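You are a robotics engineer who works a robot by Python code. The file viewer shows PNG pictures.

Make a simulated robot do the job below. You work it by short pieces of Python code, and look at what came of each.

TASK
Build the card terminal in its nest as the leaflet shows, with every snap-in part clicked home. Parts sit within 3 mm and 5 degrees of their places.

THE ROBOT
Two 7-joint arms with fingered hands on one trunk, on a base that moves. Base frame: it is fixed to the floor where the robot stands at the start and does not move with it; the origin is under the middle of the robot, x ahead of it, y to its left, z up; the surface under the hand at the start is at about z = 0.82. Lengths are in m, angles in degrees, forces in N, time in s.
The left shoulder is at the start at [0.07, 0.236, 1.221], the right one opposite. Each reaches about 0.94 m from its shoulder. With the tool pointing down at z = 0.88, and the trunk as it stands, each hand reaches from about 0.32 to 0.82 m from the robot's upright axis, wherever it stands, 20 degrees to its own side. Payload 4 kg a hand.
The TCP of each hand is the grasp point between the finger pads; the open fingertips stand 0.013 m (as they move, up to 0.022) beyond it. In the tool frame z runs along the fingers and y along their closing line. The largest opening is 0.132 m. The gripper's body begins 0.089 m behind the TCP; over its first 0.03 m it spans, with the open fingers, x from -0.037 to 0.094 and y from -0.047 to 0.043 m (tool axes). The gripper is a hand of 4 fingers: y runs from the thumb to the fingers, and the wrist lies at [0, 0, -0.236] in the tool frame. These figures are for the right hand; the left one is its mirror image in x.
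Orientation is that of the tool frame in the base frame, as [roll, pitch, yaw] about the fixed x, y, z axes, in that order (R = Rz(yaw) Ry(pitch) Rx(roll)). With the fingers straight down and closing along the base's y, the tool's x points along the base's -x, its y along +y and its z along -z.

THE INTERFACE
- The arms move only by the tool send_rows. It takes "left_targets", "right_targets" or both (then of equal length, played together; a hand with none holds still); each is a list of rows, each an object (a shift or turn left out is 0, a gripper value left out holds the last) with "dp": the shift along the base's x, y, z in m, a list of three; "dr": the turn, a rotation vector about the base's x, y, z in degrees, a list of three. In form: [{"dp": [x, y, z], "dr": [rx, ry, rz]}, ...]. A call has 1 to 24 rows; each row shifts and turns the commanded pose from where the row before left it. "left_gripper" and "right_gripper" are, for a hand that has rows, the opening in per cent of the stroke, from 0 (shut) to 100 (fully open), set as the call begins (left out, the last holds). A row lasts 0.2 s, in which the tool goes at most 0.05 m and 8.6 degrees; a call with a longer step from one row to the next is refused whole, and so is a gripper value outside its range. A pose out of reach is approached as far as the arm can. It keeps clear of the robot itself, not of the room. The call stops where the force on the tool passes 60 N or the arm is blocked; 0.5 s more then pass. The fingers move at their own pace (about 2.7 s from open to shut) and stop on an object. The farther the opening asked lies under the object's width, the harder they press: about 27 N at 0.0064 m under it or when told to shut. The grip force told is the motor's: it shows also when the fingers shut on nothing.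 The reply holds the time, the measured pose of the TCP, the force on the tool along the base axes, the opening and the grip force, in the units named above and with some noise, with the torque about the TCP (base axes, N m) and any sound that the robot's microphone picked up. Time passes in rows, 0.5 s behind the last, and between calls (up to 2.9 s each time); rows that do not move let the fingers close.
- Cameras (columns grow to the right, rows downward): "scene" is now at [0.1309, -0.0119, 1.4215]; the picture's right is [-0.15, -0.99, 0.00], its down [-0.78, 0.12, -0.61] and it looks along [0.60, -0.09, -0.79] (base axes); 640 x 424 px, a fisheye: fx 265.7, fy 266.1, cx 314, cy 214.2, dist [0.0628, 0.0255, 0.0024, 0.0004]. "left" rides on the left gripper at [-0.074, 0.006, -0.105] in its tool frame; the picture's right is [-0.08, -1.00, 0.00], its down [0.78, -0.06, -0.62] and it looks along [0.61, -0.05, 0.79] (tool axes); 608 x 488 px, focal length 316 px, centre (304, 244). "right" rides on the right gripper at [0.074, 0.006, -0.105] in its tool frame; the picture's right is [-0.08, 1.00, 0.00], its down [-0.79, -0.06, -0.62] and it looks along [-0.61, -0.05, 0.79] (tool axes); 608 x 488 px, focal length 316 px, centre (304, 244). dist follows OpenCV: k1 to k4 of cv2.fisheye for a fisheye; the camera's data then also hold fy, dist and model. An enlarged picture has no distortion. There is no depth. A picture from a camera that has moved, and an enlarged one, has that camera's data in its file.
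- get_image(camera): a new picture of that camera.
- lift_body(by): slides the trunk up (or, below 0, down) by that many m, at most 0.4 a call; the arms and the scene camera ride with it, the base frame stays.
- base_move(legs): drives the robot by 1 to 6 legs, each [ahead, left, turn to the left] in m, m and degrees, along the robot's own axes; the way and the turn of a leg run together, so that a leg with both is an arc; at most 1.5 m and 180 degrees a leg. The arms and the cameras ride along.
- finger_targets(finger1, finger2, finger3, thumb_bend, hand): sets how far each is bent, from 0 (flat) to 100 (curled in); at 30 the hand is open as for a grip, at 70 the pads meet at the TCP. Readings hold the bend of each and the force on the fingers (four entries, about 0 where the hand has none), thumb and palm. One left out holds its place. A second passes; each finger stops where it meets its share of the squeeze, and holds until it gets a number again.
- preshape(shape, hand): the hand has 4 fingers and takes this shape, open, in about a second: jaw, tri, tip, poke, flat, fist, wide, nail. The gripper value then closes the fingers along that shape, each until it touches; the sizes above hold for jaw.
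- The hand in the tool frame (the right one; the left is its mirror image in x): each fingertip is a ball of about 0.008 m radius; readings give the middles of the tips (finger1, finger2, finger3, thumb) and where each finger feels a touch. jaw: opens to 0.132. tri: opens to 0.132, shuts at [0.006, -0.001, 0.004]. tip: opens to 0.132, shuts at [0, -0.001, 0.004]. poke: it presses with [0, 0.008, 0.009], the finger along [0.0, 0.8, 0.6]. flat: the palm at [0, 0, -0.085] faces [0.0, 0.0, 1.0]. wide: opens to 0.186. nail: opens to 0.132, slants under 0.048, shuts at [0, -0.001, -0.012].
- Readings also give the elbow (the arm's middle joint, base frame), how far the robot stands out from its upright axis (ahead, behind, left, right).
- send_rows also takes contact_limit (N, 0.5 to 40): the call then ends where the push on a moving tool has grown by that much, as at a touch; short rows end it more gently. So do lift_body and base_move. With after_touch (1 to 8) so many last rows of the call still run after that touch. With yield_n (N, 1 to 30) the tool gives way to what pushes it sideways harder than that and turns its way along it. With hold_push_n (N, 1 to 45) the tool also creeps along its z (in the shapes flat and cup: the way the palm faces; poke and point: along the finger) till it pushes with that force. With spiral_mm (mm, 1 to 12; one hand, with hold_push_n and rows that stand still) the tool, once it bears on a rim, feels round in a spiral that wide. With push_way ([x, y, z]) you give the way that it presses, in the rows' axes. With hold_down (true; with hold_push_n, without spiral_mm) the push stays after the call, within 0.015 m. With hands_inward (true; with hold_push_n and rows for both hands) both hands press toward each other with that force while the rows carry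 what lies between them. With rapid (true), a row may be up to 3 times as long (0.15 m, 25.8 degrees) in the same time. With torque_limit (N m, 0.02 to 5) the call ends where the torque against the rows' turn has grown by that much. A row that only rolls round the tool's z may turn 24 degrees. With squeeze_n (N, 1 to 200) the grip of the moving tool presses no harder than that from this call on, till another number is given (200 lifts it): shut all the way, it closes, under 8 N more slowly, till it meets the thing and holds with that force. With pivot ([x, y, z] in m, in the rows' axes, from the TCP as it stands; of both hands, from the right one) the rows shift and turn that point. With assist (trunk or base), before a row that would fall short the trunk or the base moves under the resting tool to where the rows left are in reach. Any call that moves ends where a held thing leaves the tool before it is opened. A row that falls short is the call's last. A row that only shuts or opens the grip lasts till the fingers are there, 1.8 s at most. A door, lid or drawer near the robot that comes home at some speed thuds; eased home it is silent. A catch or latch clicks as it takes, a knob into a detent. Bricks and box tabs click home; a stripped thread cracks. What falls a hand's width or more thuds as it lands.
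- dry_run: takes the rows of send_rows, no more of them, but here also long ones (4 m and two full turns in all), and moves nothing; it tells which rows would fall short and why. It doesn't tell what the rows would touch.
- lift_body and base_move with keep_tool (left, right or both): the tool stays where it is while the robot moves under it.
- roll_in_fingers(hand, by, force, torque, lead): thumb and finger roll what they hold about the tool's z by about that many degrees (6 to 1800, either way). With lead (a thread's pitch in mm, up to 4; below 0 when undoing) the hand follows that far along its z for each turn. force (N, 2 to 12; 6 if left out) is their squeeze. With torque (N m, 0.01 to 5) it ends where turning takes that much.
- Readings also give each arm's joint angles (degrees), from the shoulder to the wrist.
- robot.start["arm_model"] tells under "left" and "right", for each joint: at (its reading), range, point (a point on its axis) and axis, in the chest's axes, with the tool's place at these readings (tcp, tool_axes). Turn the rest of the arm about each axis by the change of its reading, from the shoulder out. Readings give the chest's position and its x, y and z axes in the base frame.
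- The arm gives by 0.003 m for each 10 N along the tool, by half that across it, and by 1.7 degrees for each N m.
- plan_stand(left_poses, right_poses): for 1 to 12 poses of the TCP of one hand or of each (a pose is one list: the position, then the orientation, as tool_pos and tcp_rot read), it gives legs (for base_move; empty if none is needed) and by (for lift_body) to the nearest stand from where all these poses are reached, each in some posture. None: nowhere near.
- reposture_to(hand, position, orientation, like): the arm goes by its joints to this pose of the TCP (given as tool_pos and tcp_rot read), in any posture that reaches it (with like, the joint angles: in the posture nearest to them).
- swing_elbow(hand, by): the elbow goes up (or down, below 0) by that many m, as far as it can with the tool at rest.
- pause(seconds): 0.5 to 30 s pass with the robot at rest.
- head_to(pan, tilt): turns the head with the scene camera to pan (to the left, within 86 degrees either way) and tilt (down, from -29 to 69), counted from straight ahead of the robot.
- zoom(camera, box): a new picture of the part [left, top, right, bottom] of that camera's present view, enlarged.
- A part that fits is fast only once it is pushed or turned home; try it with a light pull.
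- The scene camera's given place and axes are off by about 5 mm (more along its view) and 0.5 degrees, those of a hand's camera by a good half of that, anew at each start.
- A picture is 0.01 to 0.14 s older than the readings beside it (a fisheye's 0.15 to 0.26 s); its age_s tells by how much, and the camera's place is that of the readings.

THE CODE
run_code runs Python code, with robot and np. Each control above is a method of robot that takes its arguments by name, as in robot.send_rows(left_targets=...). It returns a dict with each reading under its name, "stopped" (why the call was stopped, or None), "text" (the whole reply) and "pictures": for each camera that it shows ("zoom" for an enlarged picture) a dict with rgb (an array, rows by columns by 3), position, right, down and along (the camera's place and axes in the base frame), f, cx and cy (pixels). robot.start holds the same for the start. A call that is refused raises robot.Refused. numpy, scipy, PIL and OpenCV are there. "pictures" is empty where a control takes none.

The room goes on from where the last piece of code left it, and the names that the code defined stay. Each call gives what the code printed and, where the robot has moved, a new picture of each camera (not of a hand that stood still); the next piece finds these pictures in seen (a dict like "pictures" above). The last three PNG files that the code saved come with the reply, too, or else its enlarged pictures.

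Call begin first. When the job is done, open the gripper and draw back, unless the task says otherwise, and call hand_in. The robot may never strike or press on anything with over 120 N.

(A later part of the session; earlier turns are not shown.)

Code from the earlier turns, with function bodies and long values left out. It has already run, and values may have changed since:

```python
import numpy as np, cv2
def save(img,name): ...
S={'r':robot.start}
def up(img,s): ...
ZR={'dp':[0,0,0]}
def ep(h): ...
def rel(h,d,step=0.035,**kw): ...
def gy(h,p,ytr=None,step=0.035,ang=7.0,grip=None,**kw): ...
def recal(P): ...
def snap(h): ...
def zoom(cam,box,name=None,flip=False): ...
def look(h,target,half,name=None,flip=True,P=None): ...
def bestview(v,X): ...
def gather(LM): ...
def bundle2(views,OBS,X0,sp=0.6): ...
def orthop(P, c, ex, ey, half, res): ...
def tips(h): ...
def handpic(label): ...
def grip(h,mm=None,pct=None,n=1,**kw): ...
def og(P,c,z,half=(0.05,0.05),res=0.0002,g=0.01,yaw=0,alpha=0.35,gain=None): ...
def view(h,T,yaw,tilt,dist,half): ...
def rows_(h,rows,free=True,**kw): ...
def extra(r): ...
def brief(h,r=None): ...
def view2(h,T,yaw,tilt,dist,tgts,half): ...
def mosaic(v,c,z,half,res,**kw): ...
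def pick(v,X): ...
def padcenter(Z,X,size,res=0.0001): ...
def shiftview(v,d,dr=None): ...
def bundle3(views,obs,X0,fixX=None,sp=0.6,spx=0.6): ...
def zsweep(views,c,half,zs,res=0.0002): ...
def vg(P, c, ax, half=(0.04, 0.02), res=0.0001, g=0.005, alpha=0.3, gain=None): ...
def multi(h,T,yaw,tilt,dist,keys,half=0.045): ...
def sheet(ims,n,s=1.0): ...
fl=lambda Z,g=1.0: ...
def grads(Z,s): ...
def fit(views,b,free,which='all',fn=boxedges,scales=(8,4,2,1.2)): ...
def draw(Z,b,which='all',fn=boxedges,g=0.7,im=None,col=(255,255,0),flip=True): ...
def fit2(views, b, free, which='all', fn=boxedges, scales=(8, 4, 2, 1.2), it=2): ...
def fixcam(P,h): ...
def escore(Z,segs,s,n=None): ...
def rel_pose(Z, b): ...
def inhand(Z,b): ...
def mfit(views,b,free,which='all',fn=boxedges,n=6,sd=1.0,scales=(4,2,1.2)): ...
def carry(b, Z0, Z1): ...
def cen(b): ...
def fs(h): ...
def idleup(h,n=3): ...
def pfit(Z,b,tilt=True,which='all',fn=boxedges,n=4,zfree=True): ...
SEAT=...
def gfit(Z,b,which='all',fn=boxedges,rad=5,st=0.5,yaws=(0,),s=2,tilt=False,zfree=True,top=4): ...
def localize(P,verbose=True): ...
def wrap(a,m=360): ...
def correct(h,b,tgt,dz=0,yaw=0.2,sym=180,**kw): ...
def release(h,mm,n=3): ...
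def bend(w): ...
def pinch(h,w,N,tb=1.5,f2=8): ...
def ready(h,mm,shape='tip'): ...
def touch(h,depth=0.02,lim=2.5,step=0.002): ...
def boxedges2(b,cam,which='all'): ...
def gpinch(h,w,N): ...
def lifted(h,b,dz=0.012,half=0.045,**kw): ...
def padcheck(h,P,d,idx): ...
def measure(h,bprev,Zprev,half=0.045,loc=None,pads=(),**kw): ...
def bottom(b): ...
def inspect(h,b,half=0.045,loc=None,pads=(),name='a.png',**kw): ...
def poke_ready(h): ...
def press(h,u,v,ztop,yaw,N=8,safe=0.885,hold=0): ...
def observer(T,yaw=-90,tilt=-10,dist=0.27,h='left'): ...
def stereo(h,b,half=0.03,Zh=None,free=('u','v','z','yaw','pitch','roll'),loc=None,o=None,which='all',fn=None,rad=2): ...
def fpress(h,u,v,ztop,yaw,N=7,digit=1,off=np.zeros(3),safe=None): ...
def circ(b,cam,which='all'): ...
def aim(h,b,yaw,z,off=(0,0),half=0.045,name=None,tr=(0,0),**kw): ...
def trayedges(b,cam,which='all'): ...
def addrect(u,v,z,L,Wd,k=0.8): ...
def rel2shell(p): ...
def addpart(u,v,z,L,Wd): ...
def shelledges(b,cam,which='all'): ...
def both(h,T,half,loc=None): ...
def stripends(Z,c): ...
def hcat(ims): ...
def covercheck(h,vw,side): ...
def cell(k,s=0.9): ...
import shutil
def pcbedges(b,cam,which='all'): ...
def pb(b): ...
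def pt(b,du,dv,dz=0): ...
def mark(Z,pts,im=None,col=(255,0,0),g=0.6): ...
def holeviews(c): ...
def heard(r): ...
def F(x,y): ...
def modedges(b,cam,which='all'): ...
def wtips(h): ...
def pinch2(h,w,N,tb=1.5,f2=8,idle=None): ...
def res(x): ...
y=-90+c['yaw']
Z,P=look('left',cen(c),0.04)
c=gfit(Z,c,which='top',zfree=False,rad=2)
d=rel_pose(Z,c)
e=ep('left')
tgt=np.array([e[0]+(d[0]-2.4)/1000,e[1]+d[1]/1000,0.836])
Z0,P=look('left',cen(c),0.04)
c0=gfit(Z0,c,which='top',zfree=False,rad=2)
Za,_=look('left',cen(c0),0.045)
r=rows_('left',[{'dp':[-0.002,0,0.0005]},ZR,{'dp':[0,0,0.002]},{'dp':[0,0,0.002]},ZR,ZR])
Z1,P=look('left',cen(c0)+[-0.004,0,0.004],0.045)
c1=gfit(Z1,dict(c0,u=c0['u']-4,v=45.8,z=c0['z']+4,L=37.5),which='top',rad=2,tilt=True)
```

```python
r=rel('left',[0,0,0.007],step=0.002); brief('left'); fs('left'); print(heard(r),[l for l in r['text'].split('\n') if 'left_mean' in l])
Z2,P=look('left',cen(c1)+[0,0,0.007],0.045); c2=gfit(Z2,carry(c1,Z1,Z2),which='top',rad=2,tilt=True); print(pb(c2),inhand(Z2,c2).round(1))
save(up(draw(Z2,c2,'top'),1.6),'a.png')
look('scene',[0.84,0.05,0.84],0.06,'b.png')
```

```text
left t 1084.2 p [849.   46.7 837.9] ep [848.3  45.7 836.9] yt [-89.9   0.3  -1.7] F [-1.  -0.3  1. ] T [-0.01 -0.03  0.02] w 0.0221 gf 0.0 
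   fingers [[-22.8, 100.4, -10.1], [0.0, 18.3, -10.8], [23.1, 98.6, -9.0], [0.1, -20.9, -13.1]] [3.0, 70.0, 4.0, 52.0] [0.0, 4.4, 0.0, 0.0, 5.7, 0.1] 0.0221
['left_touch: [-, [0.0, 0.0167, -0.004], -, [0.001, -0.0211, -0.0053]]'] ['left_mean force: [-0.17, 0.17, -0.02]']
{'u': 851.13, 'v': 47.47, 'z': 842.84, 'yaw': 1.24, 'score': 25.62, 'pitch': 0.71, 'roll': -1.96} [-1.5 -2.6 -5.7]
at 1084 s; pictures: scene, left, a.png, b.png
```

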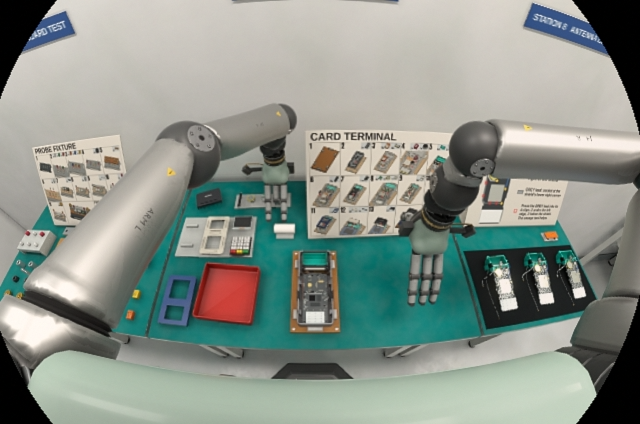

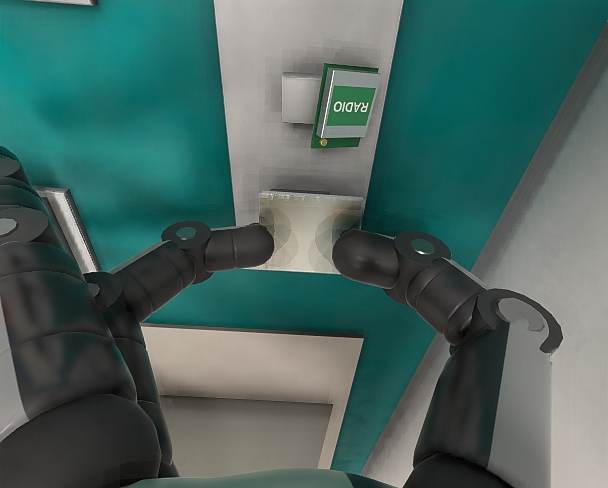

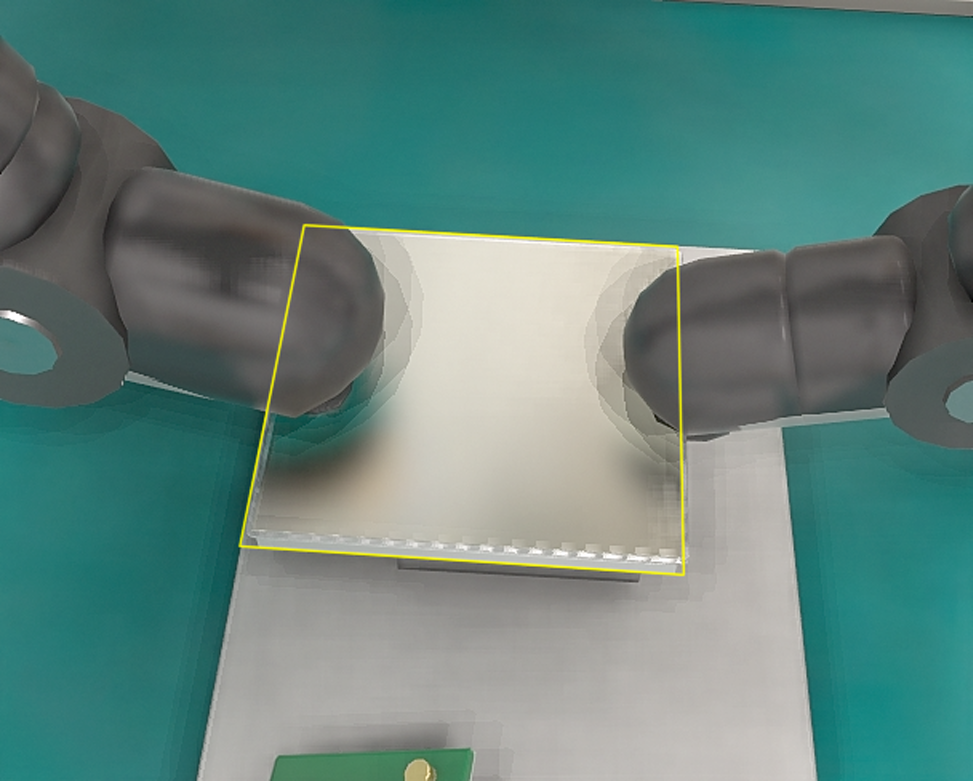

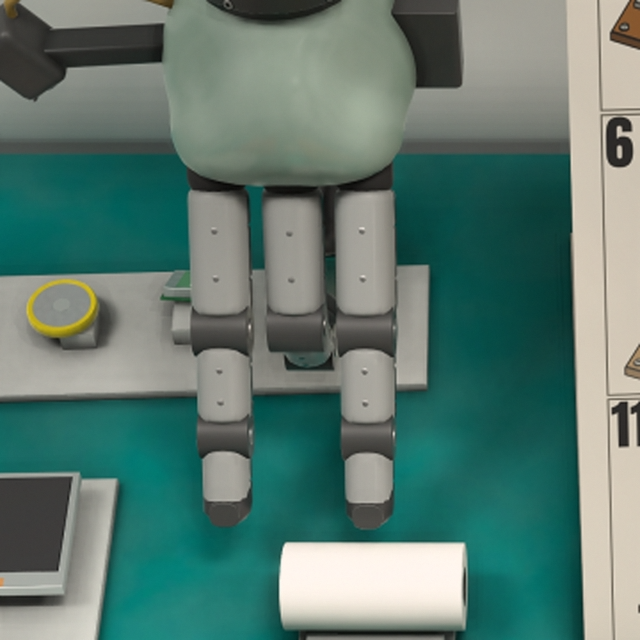

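```python
rel('left',[0,0,0.045],step=0.008)
gy('left',[0.68,0.03,0.89],[-90.5,0,-1.5],step=0.015)
gy('left',[0.505,-0.0685,0.88],[-90.7,0,-1.5],step=0.015); fs('left')
gy('left',[0.505,-0.0685,0.853],[-90.7,0,-1.5],step=0.006)
observer([0.51,-0.067,0.85],yaw=90,tilt=-5,dist=0.29,h='right')
P=snap('left'); c=carry(c2,Z2,P)
Zs,cs=stereo('left',dict(c,L=37.5,W=35.8),half=0.04,which='top',rad=2)
```

```text
fingers [[-23.0, 101.3, -10.4], [0.0, 18.3, -10.8], [23.1, 98.6, -9.0], [0.1, -20.9, -13.1]] [2.0, 70.0, 4.0, 52.0] [0.0, 4.2, 0.1, 0.1, 5.5, 0.0] 0.0221
observer [ 0.501 -0.18   0.965] True
  loc [-0.99  0.23  0.69] 19.5
  loc [-0.72  0.36  0.05] 20.3
  stereo {'u': 506.14, 'v': -66.85, 'z': 859.37, 'yaw': -0.12, 'score': 24.17, 'pitch': 1.53, 'roll': -2.49} [-1.1 -1.9 -4.8] mid [506.13 -66.87 859.07]
at 1097 s; pictures: scene, right, left, a.png
```

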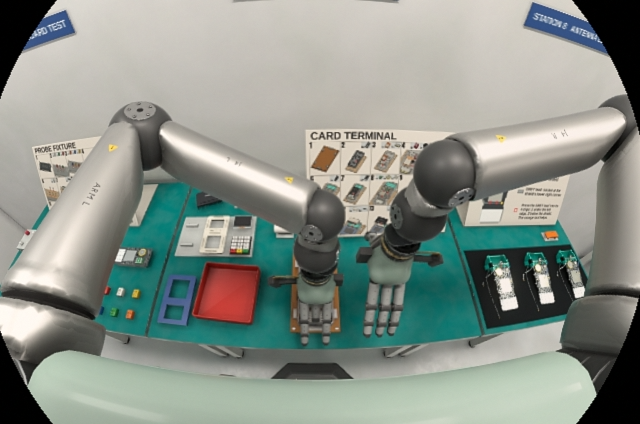

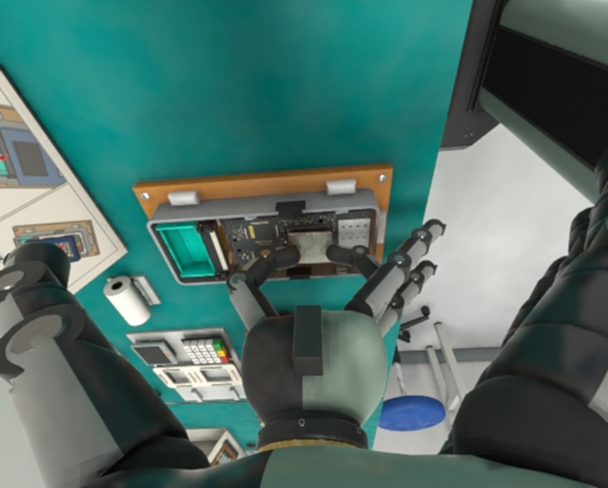

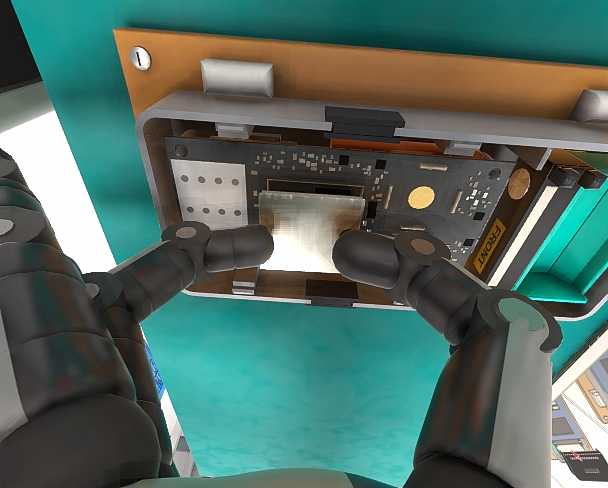

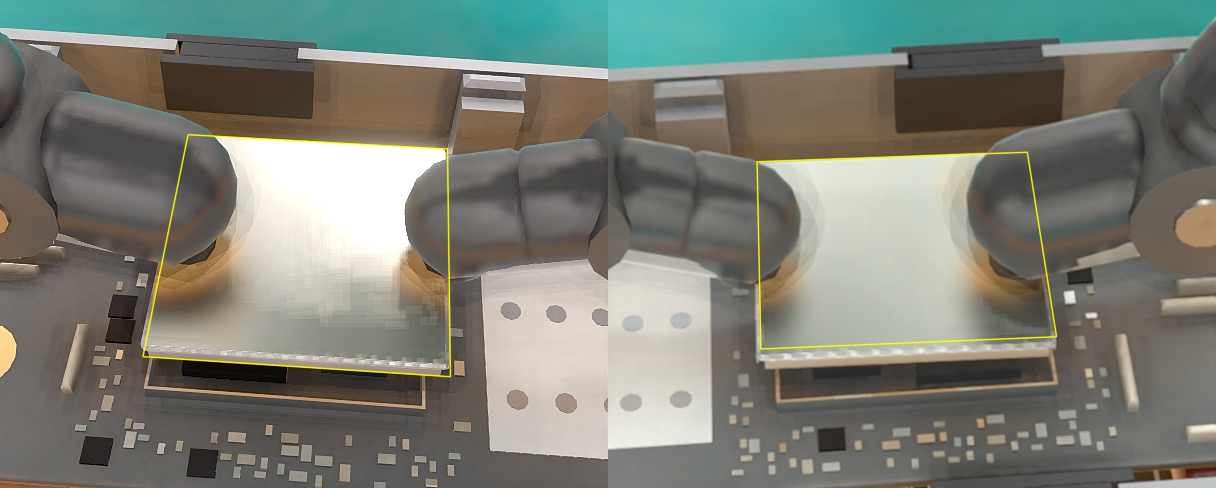

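```python
Zs,cs=stereo('left',dict(cs,H=2.4,pitch=0,roll=0),half=0.04,which='all',rad=1.5)
shutil.copy('a.png','b.png')
correct('left',cs,SEAT['shield'],dz=852.3-cs['z'],yaw=0.34,contact_limit=2); brief('left')
Zs,cs=stereo('left',dict(cs,u=507.5,v=-67.25,z=852.3),half=0.035,which='all',rad=1.5)
```

```text
loc [-0.98  0.22  0.67] 19.4
  loc [-0.72  0.37  0.03] 20.1
  stereo {'u': 506.07, 'v': -67.53, 'z': 859.44, 'yaw': 0.18, 'score': 25.2, 'pitch': 1.27, 'roll': -0.33} [-0.5 -1.8 -4.9] mid [506.04 -67.53 858.24]
  correct [ 1.43  0.28 -7.14] 0.16
left t 1097.8 p [506.4 -68.5 846.7] ep [506.5 -68.2 846.5] yt [-90.6  -0.1  -1.6] F [-0.5  0.1  0.2] T [0.02 0.01 0.01] w 0.0223 gf 0.3 
  loc [-0.35  0.57 -0.01] 18.9
  loc [-0.72  0.27  0.12] 19.8
  stereo {'u': 507.82, 'v': -67.31, 'z': 851.3, 'yaw': -0.48, 'score': 22.47, 'pitch': 0.95, 'roll': -0.37} [-0.6 -2.  -4.8] mid [507.8  -67.32 850.1 ]
at 1098 s; pictures: scene, left, b.png, a.png
```

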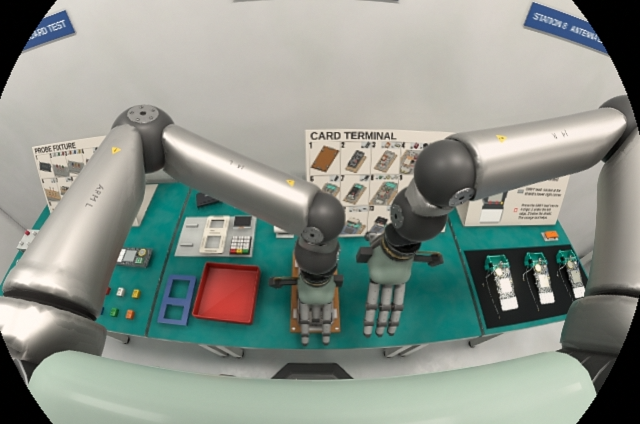

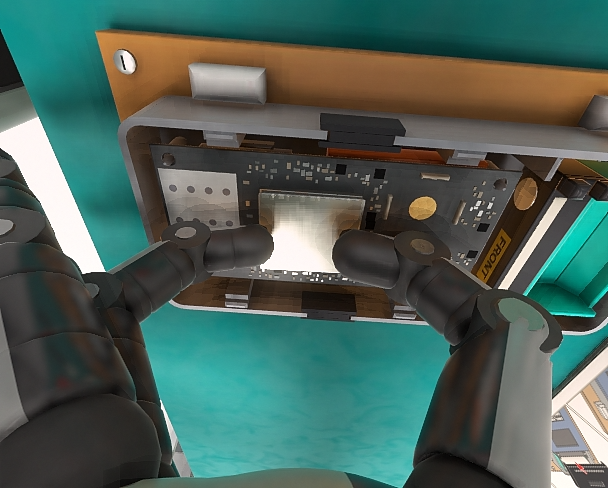

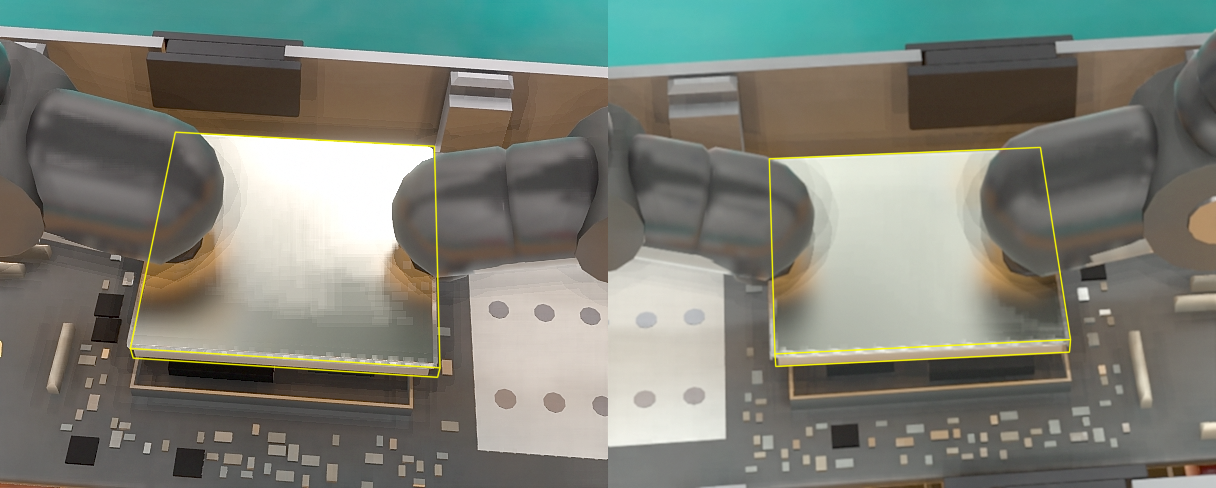

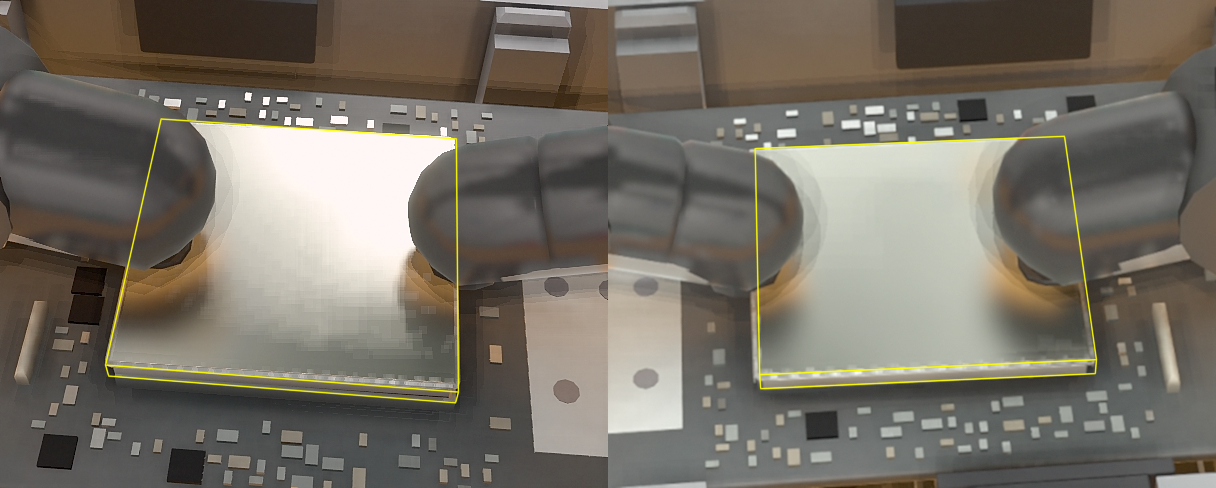

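```python
r=touch('left',0.007,2.5,step=0.001); fs('left'); print(heard(r))
r=rows_('left',[ZR]*7,hold_push_n=7); brief('left'); fs('left'); print(heard(r))
Zs,cs=stereo('left',dict(cs,z=848.8),half=0.035,which='all',rad=1.5)
```

```text
>> heard: snap | stopped in row 4 (left hand): TOUCH
left t 1099.0 p [505.5 -68.4 844.5] ep [506.5 -68.2 844.5] yt [-90.7  -0.1  -1.5] F [-0.6 -0.  -0.2] T [ 0.03 -0.04  0.03] w 0.0218 gf 1.7 STOP
   fingers [[-23.0, 100.4, -10.1], [-0.4, 18.5, -10.7], [23.0, 96.9, -7.5], [-0.7, -19.6, -13.3]] [3.0, 69.0, 5.0, 52.0] [0.1, 5.1, 0.1, 0.1, 9.7, 0.0] 0.0218
['left_touch: [-, [0.003, 0.017, -0.0041], -, [0.0001, -0.0202, -0.0049]]', 'heard: snap']
left t 1100.9 p [506.1 -67.4 844.6] ep [506.5 -68.2 844.6] yt [-90.6  -0.2  -1.3] F [ 0.  -0.3  6.9] T [-0.   -0.09  0.01] w 0.023 gf 3.9 
   fingers [[-23.6, 88.1, -2.4], [0.0, 18.0, -12.2], [23.7, 91.1, -2.7], [-0.4, -21.3, -13.9]] [16.0, 70.0, 14.0, 52.0] [0.0, 14.3, 0.0, 0.0, 21.5, 0.0] 0.023
['left_touch: [-, [0.0014, 0.0151, -0.0041], -, [-0.0003, -0.0178, -0.0046]]']
  loc [-0.43 -0.22  0.16] 17.3
  loc [-1.16  0.14  0.52] 19.7
  stereo {'u': 507.83, 'v': -67.9, 'z': 850.03, 'yaw': -0.63, 'score': 21.31, 'pitch': 0.0, 'roll': 1.39} [-0.2 -2.  -5.6] mid [507.83 -67.87 848.83]
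at 1101 s; pictures: scene, a.png
```

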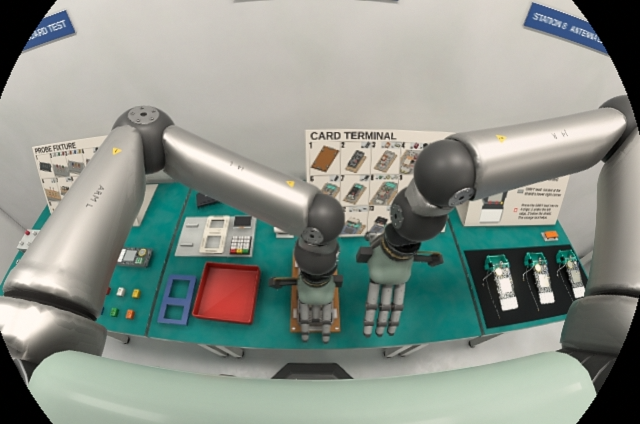

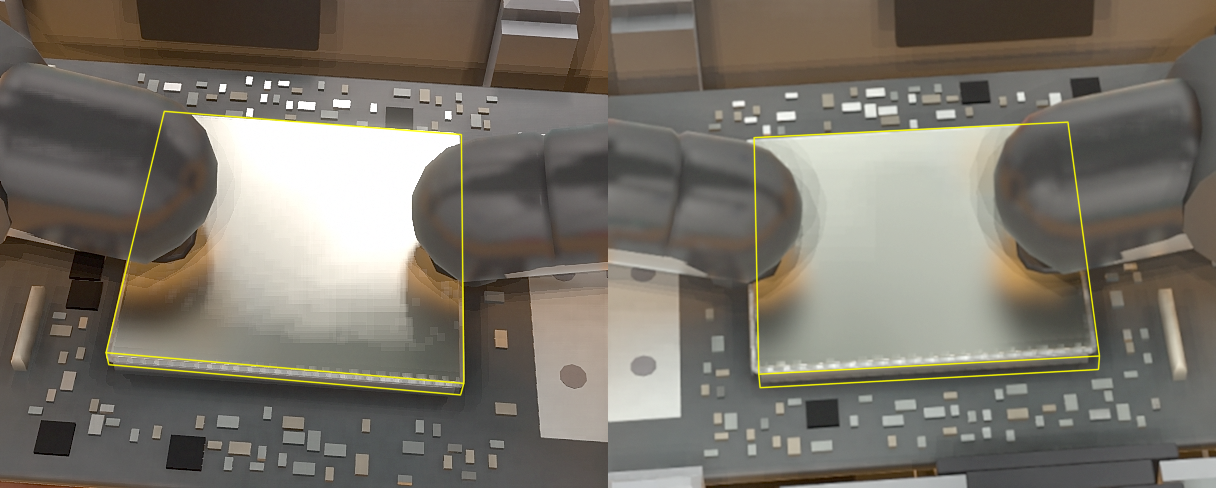

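```python
r=grip('left',36,n=4); brief('left'); fs('left'); print(heard(r))
if max(S['r']['left_finger forces'])<3:
    r=rel('left',[0,0,0.03],step=0.003); fs('left'); print(heard(r))
P=snap('left'); d,s=localize(P); Z,_=look('left',[0.515,-0.067,0.846],0.08,P=P); shiftview([Z,P],d)
c=gfit(Z,dict(cs,u=507.5,v=-67.3,z=848.5,pitch=0,roll=0),rad=1.5,zfree=True); print(pb(c))
save(up(draw(Z,c),1.6),'a.png'); look('right',[0.515,-0.067,0.846],0.08,'b.png')
```

```text
>> heard: pop
left t 1103.3 p [506.4 -67.4 845.1] ep [506.5 -68.2 844.6] yt [-90.7  -0.2  -1.5] F [0.1 0.9 2. ] T [ 0.02 -0.04  0.03] w 0.0379 gf 0.1 
   fingers [[-23.6, 104.1, -12.2], [-1.2, 27.2, -11.7], [22.4, 102.0, -12.0], [0.3, -29.9, -12.5]] [1.0, 63.0, 2.0, 46.0] [0.0, 0.1, 0.0, 0.1, 3.1, 0.0] 0.0379
['left_touch: [-, -, -, [0.0009, -0.0267, -0.0046]]', 'heard: pop']
  loc [-0.01 -0.2   0.55] 17.6
{'u': 507.62, 'v': -68.25, 'z': 850.08, 'yaw': 0.54, 'score': 22.49, 'pitch': 0.0, 'roll': 0.0}
at 1104 s; pictures: scene, left, a.png, b.png
```

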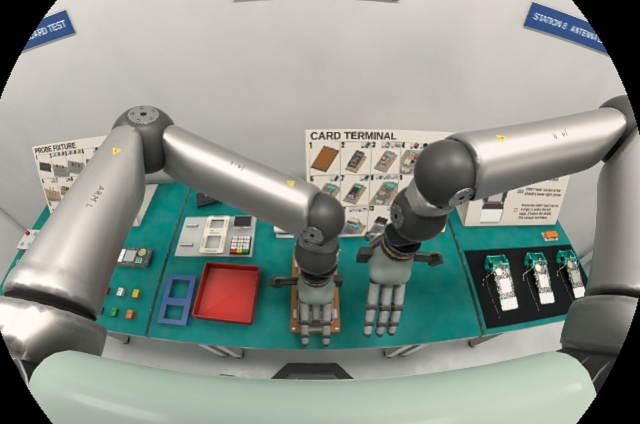

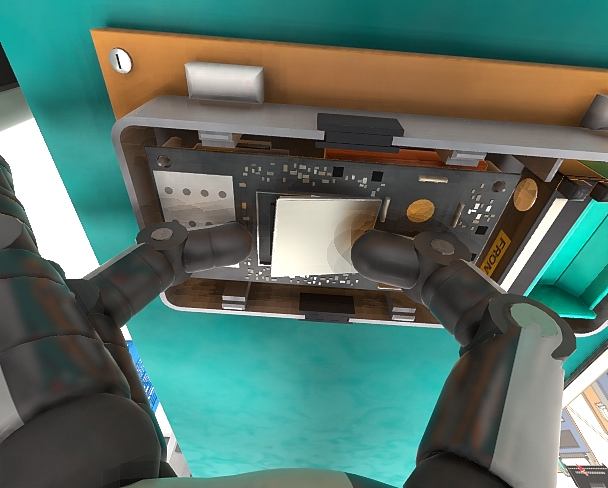

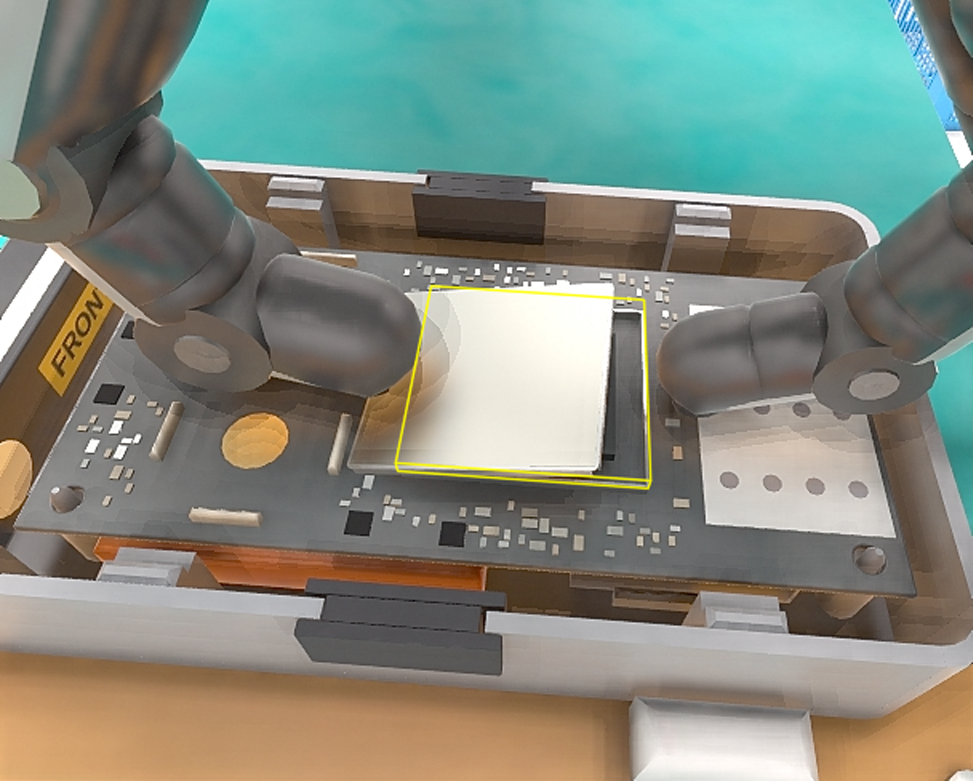

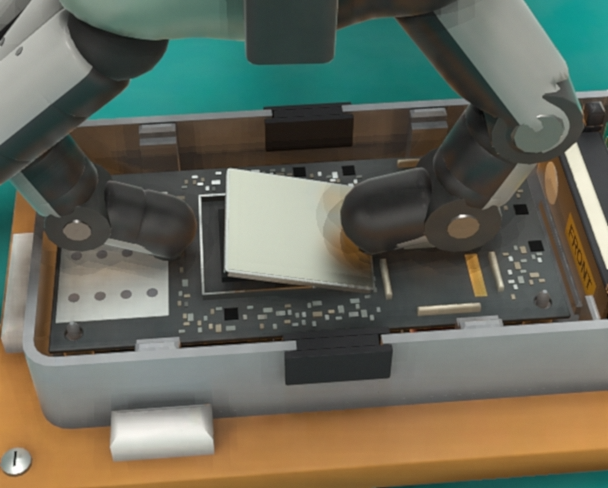

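```python
r=rel('left',[0,0,0.004],step=0.001); brief('left'); fs('left'); print(heard(r))
A,_=look('left',[0.515,-0.067,0.848],0.04); C,_=look('right',[0.515,-0.067,0.848],0.04)
save(np.hstack([A['rgb'][::-1,::-1],C['rgb'][::-1,::-1]]),'a.png')
```

```text
left t 1105.0 p [505.6 -68.8 846.4] ep [506.2 -68.4 847.9] yt [-90.7  -0.1  -1.6] F [ 0.1  0.2 -0.4] T [ 0.02 -0.03 -0.02] w 0.0365 gf 0.1 
   fingers [[-23.6, 104.1, -12.2], [-1.2, 27.2, -11.7], [22.4, 102.0, -12.0], [0.0, -28.3, -13.5]] [1.0, 63.0, 2.0, 46.0] [0.0, 0.1, 0.1, 0.0, 0.1, 0.0] 0.0365
[]
at 1105 s; pictures: scene, a.png
```

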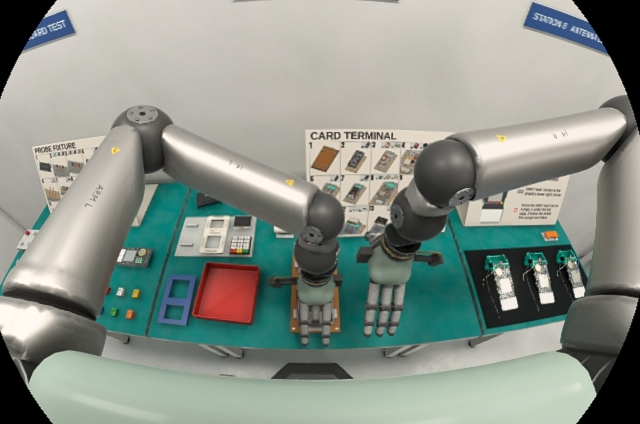

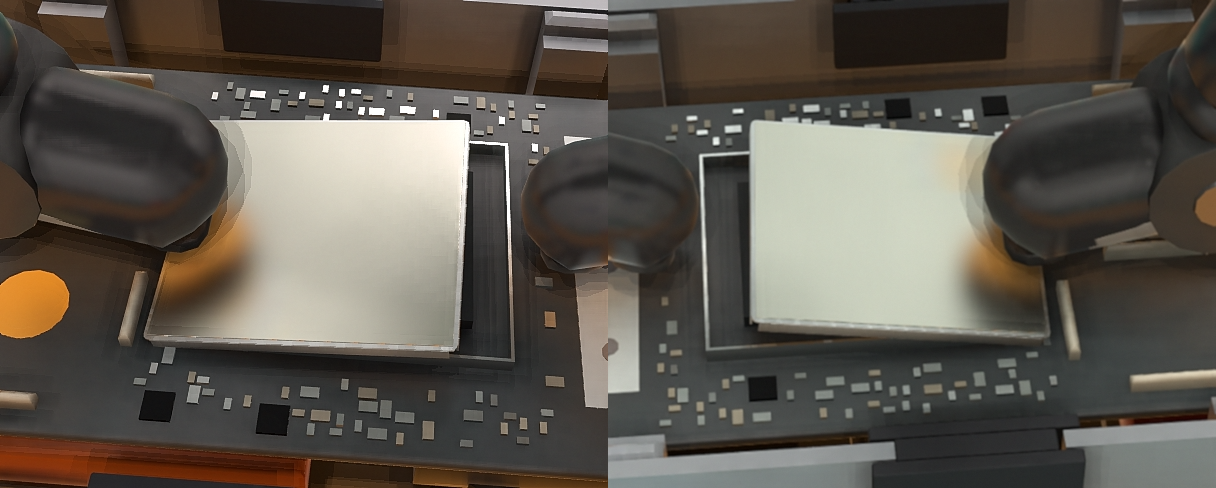

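```python
r=rel('left',[0,0,0.008],step=0.002); brief('left'); fs('left'); print(heard(r))
Zs,c=stereo('left',dict(cs,u=514.5,v=-67.5,z=849,pitch=3,roll=0,yaw=0),half=0.04,which='all',rad=2)
```

```text
left t 1106.5 p [506.2 -68.7 853.7] ep [506.2 -68.4 855.4] yt [-90.7  -0.1  -1.6] F [-0.9 -0.   0. ] T [-0.01  0.01  0.03] w 0.0365 gf 0.0 
   fingers [[-23.6, 104.1, -12.2], [-1.2, 27.2, -11.7], [22.4, 102.0, -12.0], [0.0, -28.3, -13.5]] [1.0, 63.0, 2.0, 46.0] [0.1, 0.1, 0.0, 0.0, 0.1, 0.0] 0.0365
[]
  loc [0.69 0.36 0.11] 18.7
  loc [ 0.16  0.53 -0.14] 20.4
  stereo {'u': 513.91, 'v': -67.59, 'z': 849.69, 'yaw': -1.24, 'score': 28.06, 'pitch': -0.0, 'roll': 1.31} [-0.7 -7.2  4.9] mid [513.91 -67.56 848.49]
at 1107 s; pictures: scene, left, a.png
```

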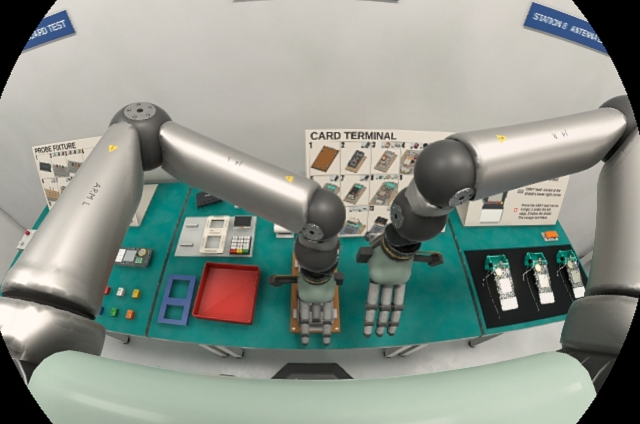

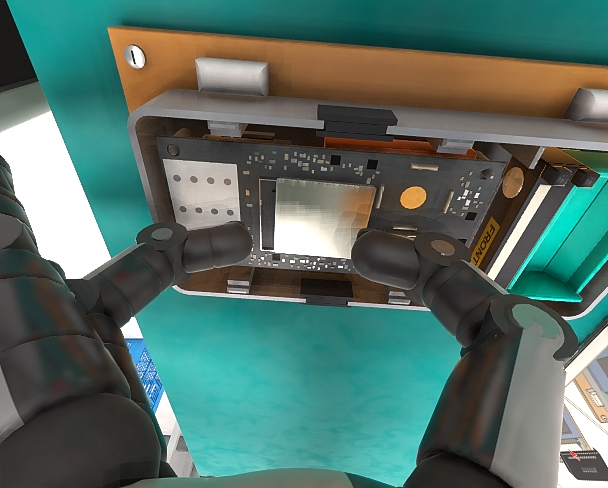

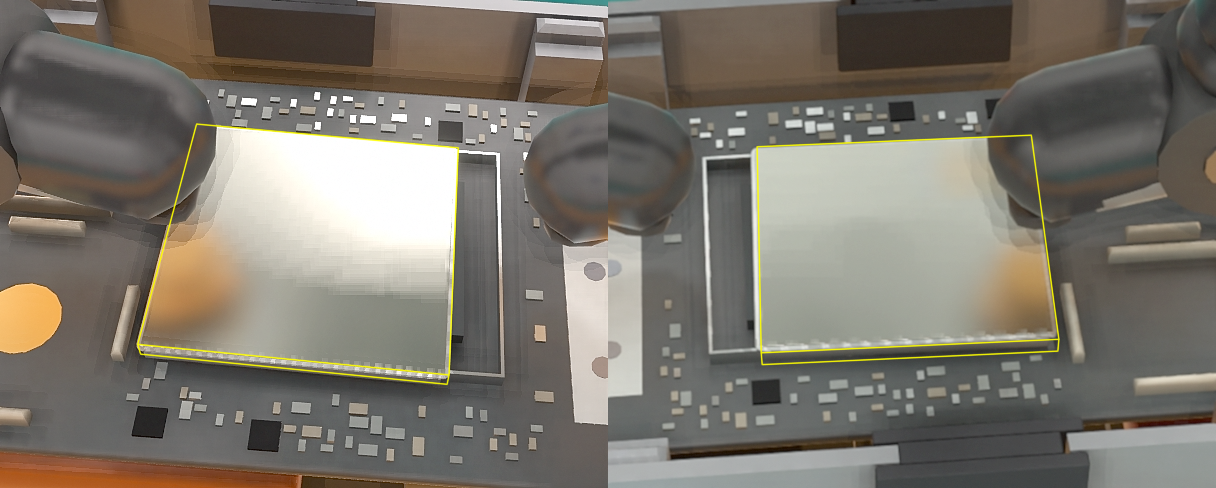

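```python
grip('left',42,n=3); fs('left')
YT=[-89.7,0,-3]
gy('left',[0.511,-0.0675,0.855],YT,step=0.004); w=wtips('left'); print(w)
# thumb centre target: nail tip 2 mm behind the lid's far edge, nail bottom at 847.9
def thumb_to(u,v,z,**kw):
    w=np.mean([wtips('left')[3]],0); d=(np.array([u,v,z])-w)/1000; r=rel('left',d,step=0.002,**kw); print('  thumb',wtips('left')[3],heard(r)); return r
thumb_to(513.9+18.8+6.7+2.5,-67.6,847.9+8.9,contact_limit=1.5); brief('left')
Zs,c=stereo('left',c,half=0.04,which='all',rad=1)
shutil.copy('a.png','b.png')
r=rel('left',[-0.006,0,0],step=0.001,contact_limit=2.5); brief('left'); print(heard(r))
Zs,c=stereo('left',dict(c,u=c['u']-3.5),half=0.04,which='all',rad=2.5)
```

```text
fingers [[-23.6, 104.1, -12.2], [0.4, 28.4, -11.0], [22.4, 102.0, -12.0], [-0.5, -29.9, -13.5]] [1.0, 61.0, 2.0, 42.0] [0.1, 0.1, 0.0, 0.0, 0.1, 0.1] 0.0403
[[407.5 -43.9 872.4]
 [483.1 -67.7 867.3]
 [409.7 -89.9 872.2]
 [541.5 -66.6 866.8]]
   >> stopped in row 6 (left hand): TOUCH
  thumb [541.8 -67.3 859.2] []
left t 1110.2 p [511.  -67.6 847.2] ep [511.2 -68.  847.2] yt [-89.8  -0.1  -3. ] F [-0.1  0.7 -0.5] T [-0.01 -0.   -0.04] w 0.0404 gf 0.0 STOP
  loc [ 0.33 -0.02 -0.16] 18.2
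  loc [ 0.12  0.56 -0.1 ] 20.1
  stereo {'u': 513.81, 'v': -67.61, 'z': 849.67, 'yaw': -0.93, 'score': 30.95, 'pitch': -0.14, 'roll': 1.21} [-0.4 -2.7 -2.9] mid [513.81 -67.58 848.48]
left t 1111.9 p [504.8 -67.1 847.7] ep [505.1 -67.7 847.4] yt [-89.8  -0.1  -3. ] F [ 0.7 -0.3  0.4] T [ 0.    0.   -0.03] w 0.0404 gf 0.0 
[]
  loc [ 0.2  -0.19  0.03] 18.2
  loc [ 0.1   0.51 -0.01] 19.5
  stereo {'u': 510.1, 'v': -67.74, 'z': 849.64, 'yaw': 0.11, 'score': 28.52, 'pitch': -0.03, 'roll': 1.19} [ 0.2 -5.  -2.7] mid [510.1  -67.71 848.44]
at 1112 s; pictures: scene, left, b.png, a.png
```

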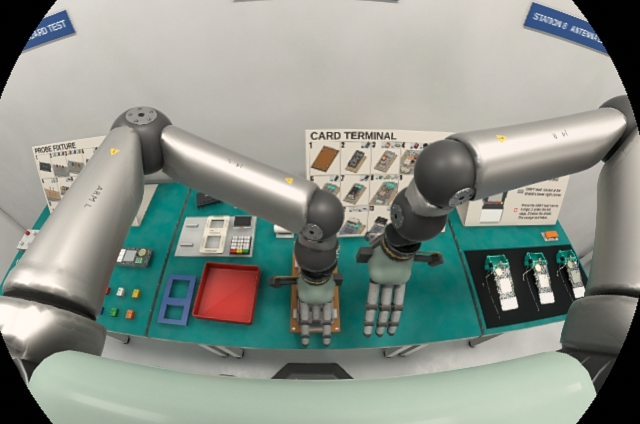

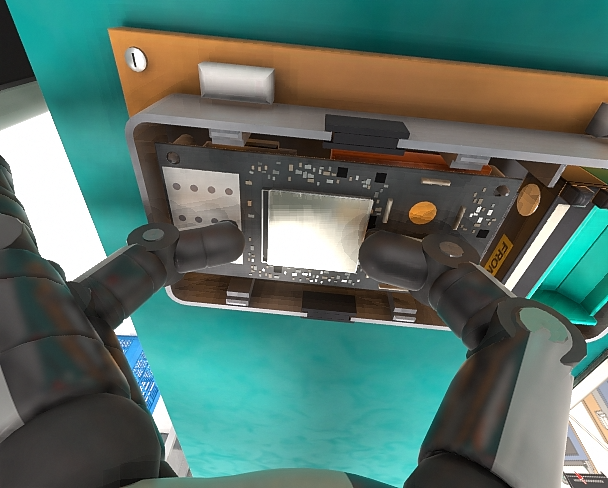

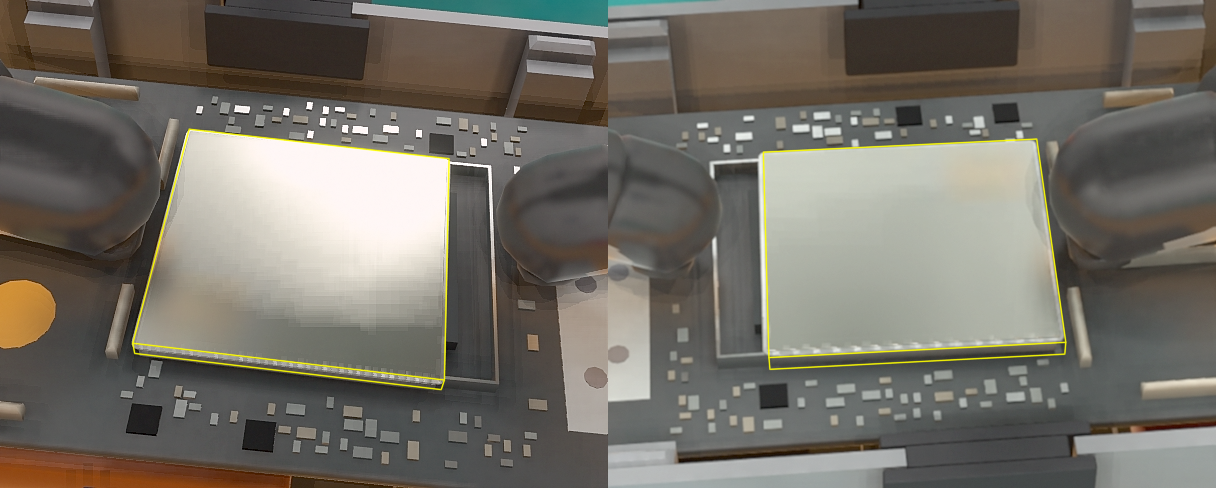

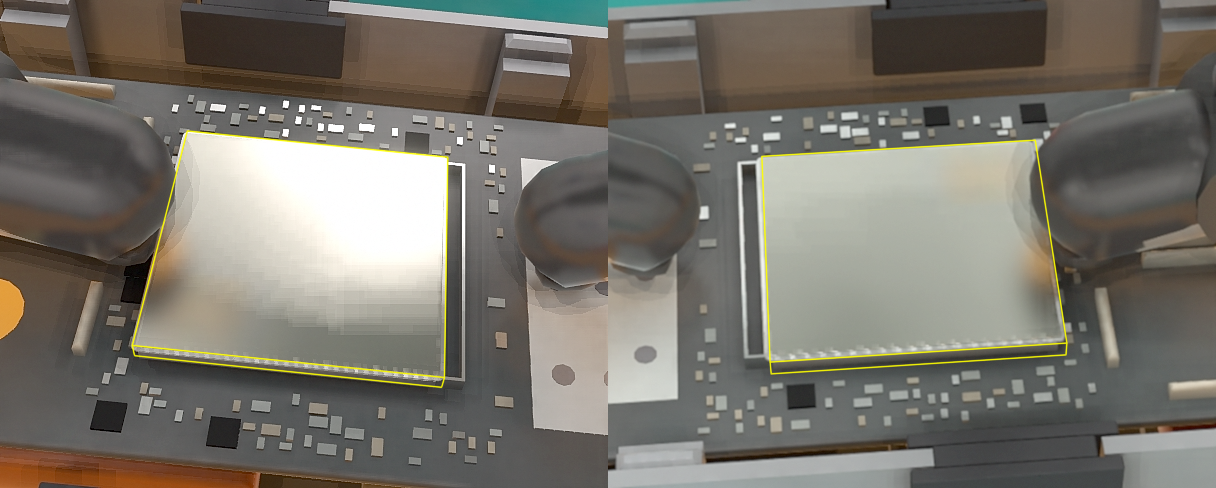

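```python
r=rel('left',[-0.0024,0,0],step=0.0012,contact_limit=2.5); brief('left'); print(heard(r))
Zs,c=stereo('left',dict(c,u=c['u']-2.6,L=38,W=36),half=0.04,which='all',rad=1)
```

```text
left t 1112.9 p [502.9 -67.7 846.3] ep [502.7 -67.7 847.1] yt [-89.8  -0.1  -3. ] F [ 0.1 -0.1 -0.2] T [-0.02  0.03 -0.02] w 0.0404 gf 0.0 
[]
  loc [ 0.27  0.34 -0.18] 17.6
  loc [ 0.15  0.59 -0.07] 20.2
  stereo {'u': 507.88, 'v': -67.76, 'z': 849.61, 'yaw': 0.26, 'score': 26.57, 'pitch': 0.11, 'roll': 1.24} [ 0.5 -4.7 -3.5] mid [507.88 -67.74 848.41]
at 1113 s; pictures: scene, a.png
```

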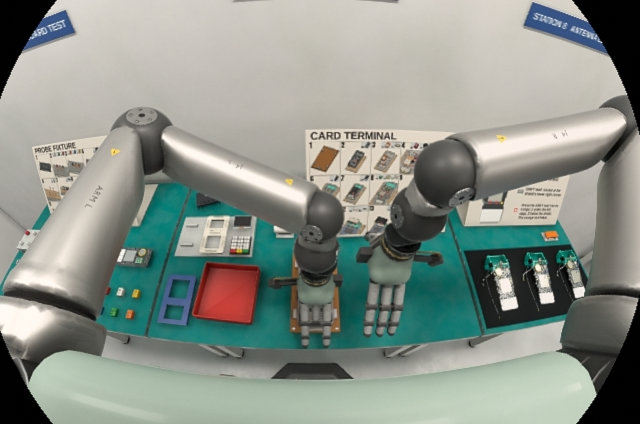

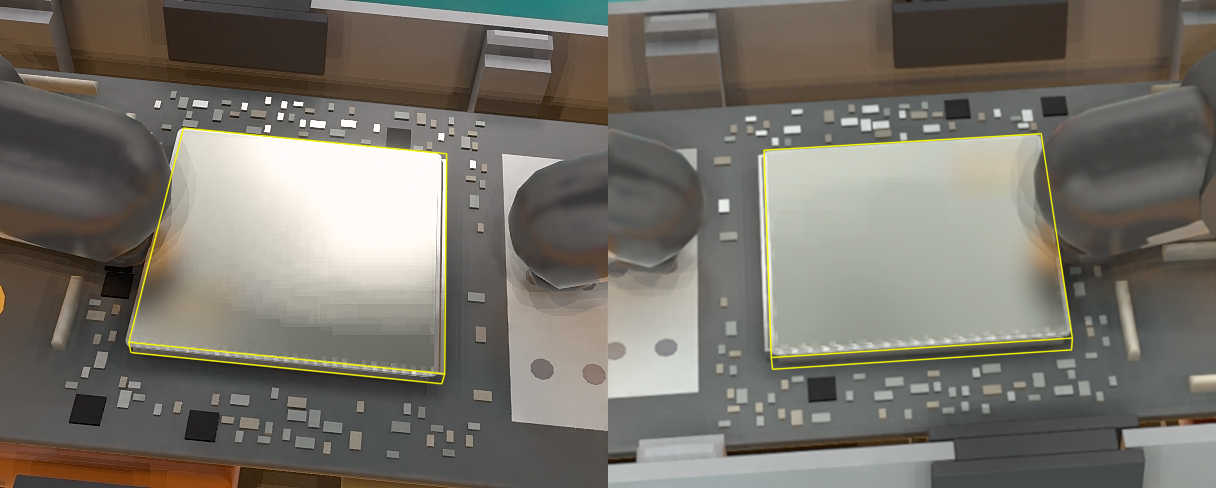

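```python
r=rel('left',[-0.0008,0,0],step=0.0012,contact_limit=2.5); print(heard(r))
rows_('left',[{'dp':[0.002,0,0]},{'dp':[0.001,0,0.004]},{'dp':[0,0,0.008]},ZR])
Zs,c=stereo('left',c,half=0.04,which='all',rad=1); shutil.copy('a.png','b.png')
grip('left',10,n=3)
gy('left',[0.5075,-0.0675,0.852],[-89.7,0,0],step=0.004); fs('left')
r=touch('left',0.008,5,step=0.001); print(heard(r))
r=rows_('left',[ZR]*5,hold_push_n=8); brief('left'); print(heard(r))
r=rel('left',[0,0,0.03],step=0.004); print(heard(r))
Zs,c=stereo('left',c,half=0.04,which='all',rad=1)
```

```text
[]
  loc [0.07 0.19 0.58] 18.1
  loc [ 0.13  0.57 -0.05] 19.9
  stereo {'u': 507.97, 'v': -67.6, 'z': 849.52, 'yaw': 0.19, 'score': 30.21, 'pitch': -0.01, 'roll': 0.53} [-0.5 -3.8  9.3] mid [507.97 -67.59 848.32]
   fingers [[-23.4, 101.6, -12.0], [-0.1, 12.7, -10.9], [23.0, 102.9, -11.8], [-0.3, -14.4, -11.4]] [2.0, 72.0, 1.0, 57.0] [0.0, 0.0, 0.0, 0.1, 0.2, 0.0] 0.0103
   >> heard: snap | stopped in row 8 (left hand): TOUCH
left t 1119.6 p [508.  -69.2 845.9] ep [507.5 -67.5 845.9] yt [-89.8   0.    0.1] F [-0.9 -0.3  2.3] T [0.03 0.01 0.02] w 0.0103 gf 0.0 STOP
['left_touch: [-, [0.0, 0.0137, -0.0026], -, [-0.0004, -0.015, -0.0021]]', 'heard: snap']
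left t 1120.7 p [507.1 -67.5 846. ] ep [507.5 -67.5 846. ] yt [-89.8   0.    0.1] F [0.1 0.2 7.1] T [ 0.01 -0.03 -0.01] w 0.0109 gf 0.1 
['left_touch: [-, [-0.0007, 0.0137, -0.0041], -, [0.0002, -0.0154, -0.0045]]']
[]
  loc [ 0.82  0.13 -1.35] 21.2
  loc [ 0.03  0.68 -0.27] 21.3
  stereo {'u': 506.96, 'v': -67.4, 'z': 849.47, 'yaw': -0.11, 'score': 27.05, 'pitch': -0.66, 'roll': 0.59} [ 0.4  0.3 23.2] mid [506.97 -67.39 848.27]
at 1123 s; pictures: scene, left, b.png, a.png
```

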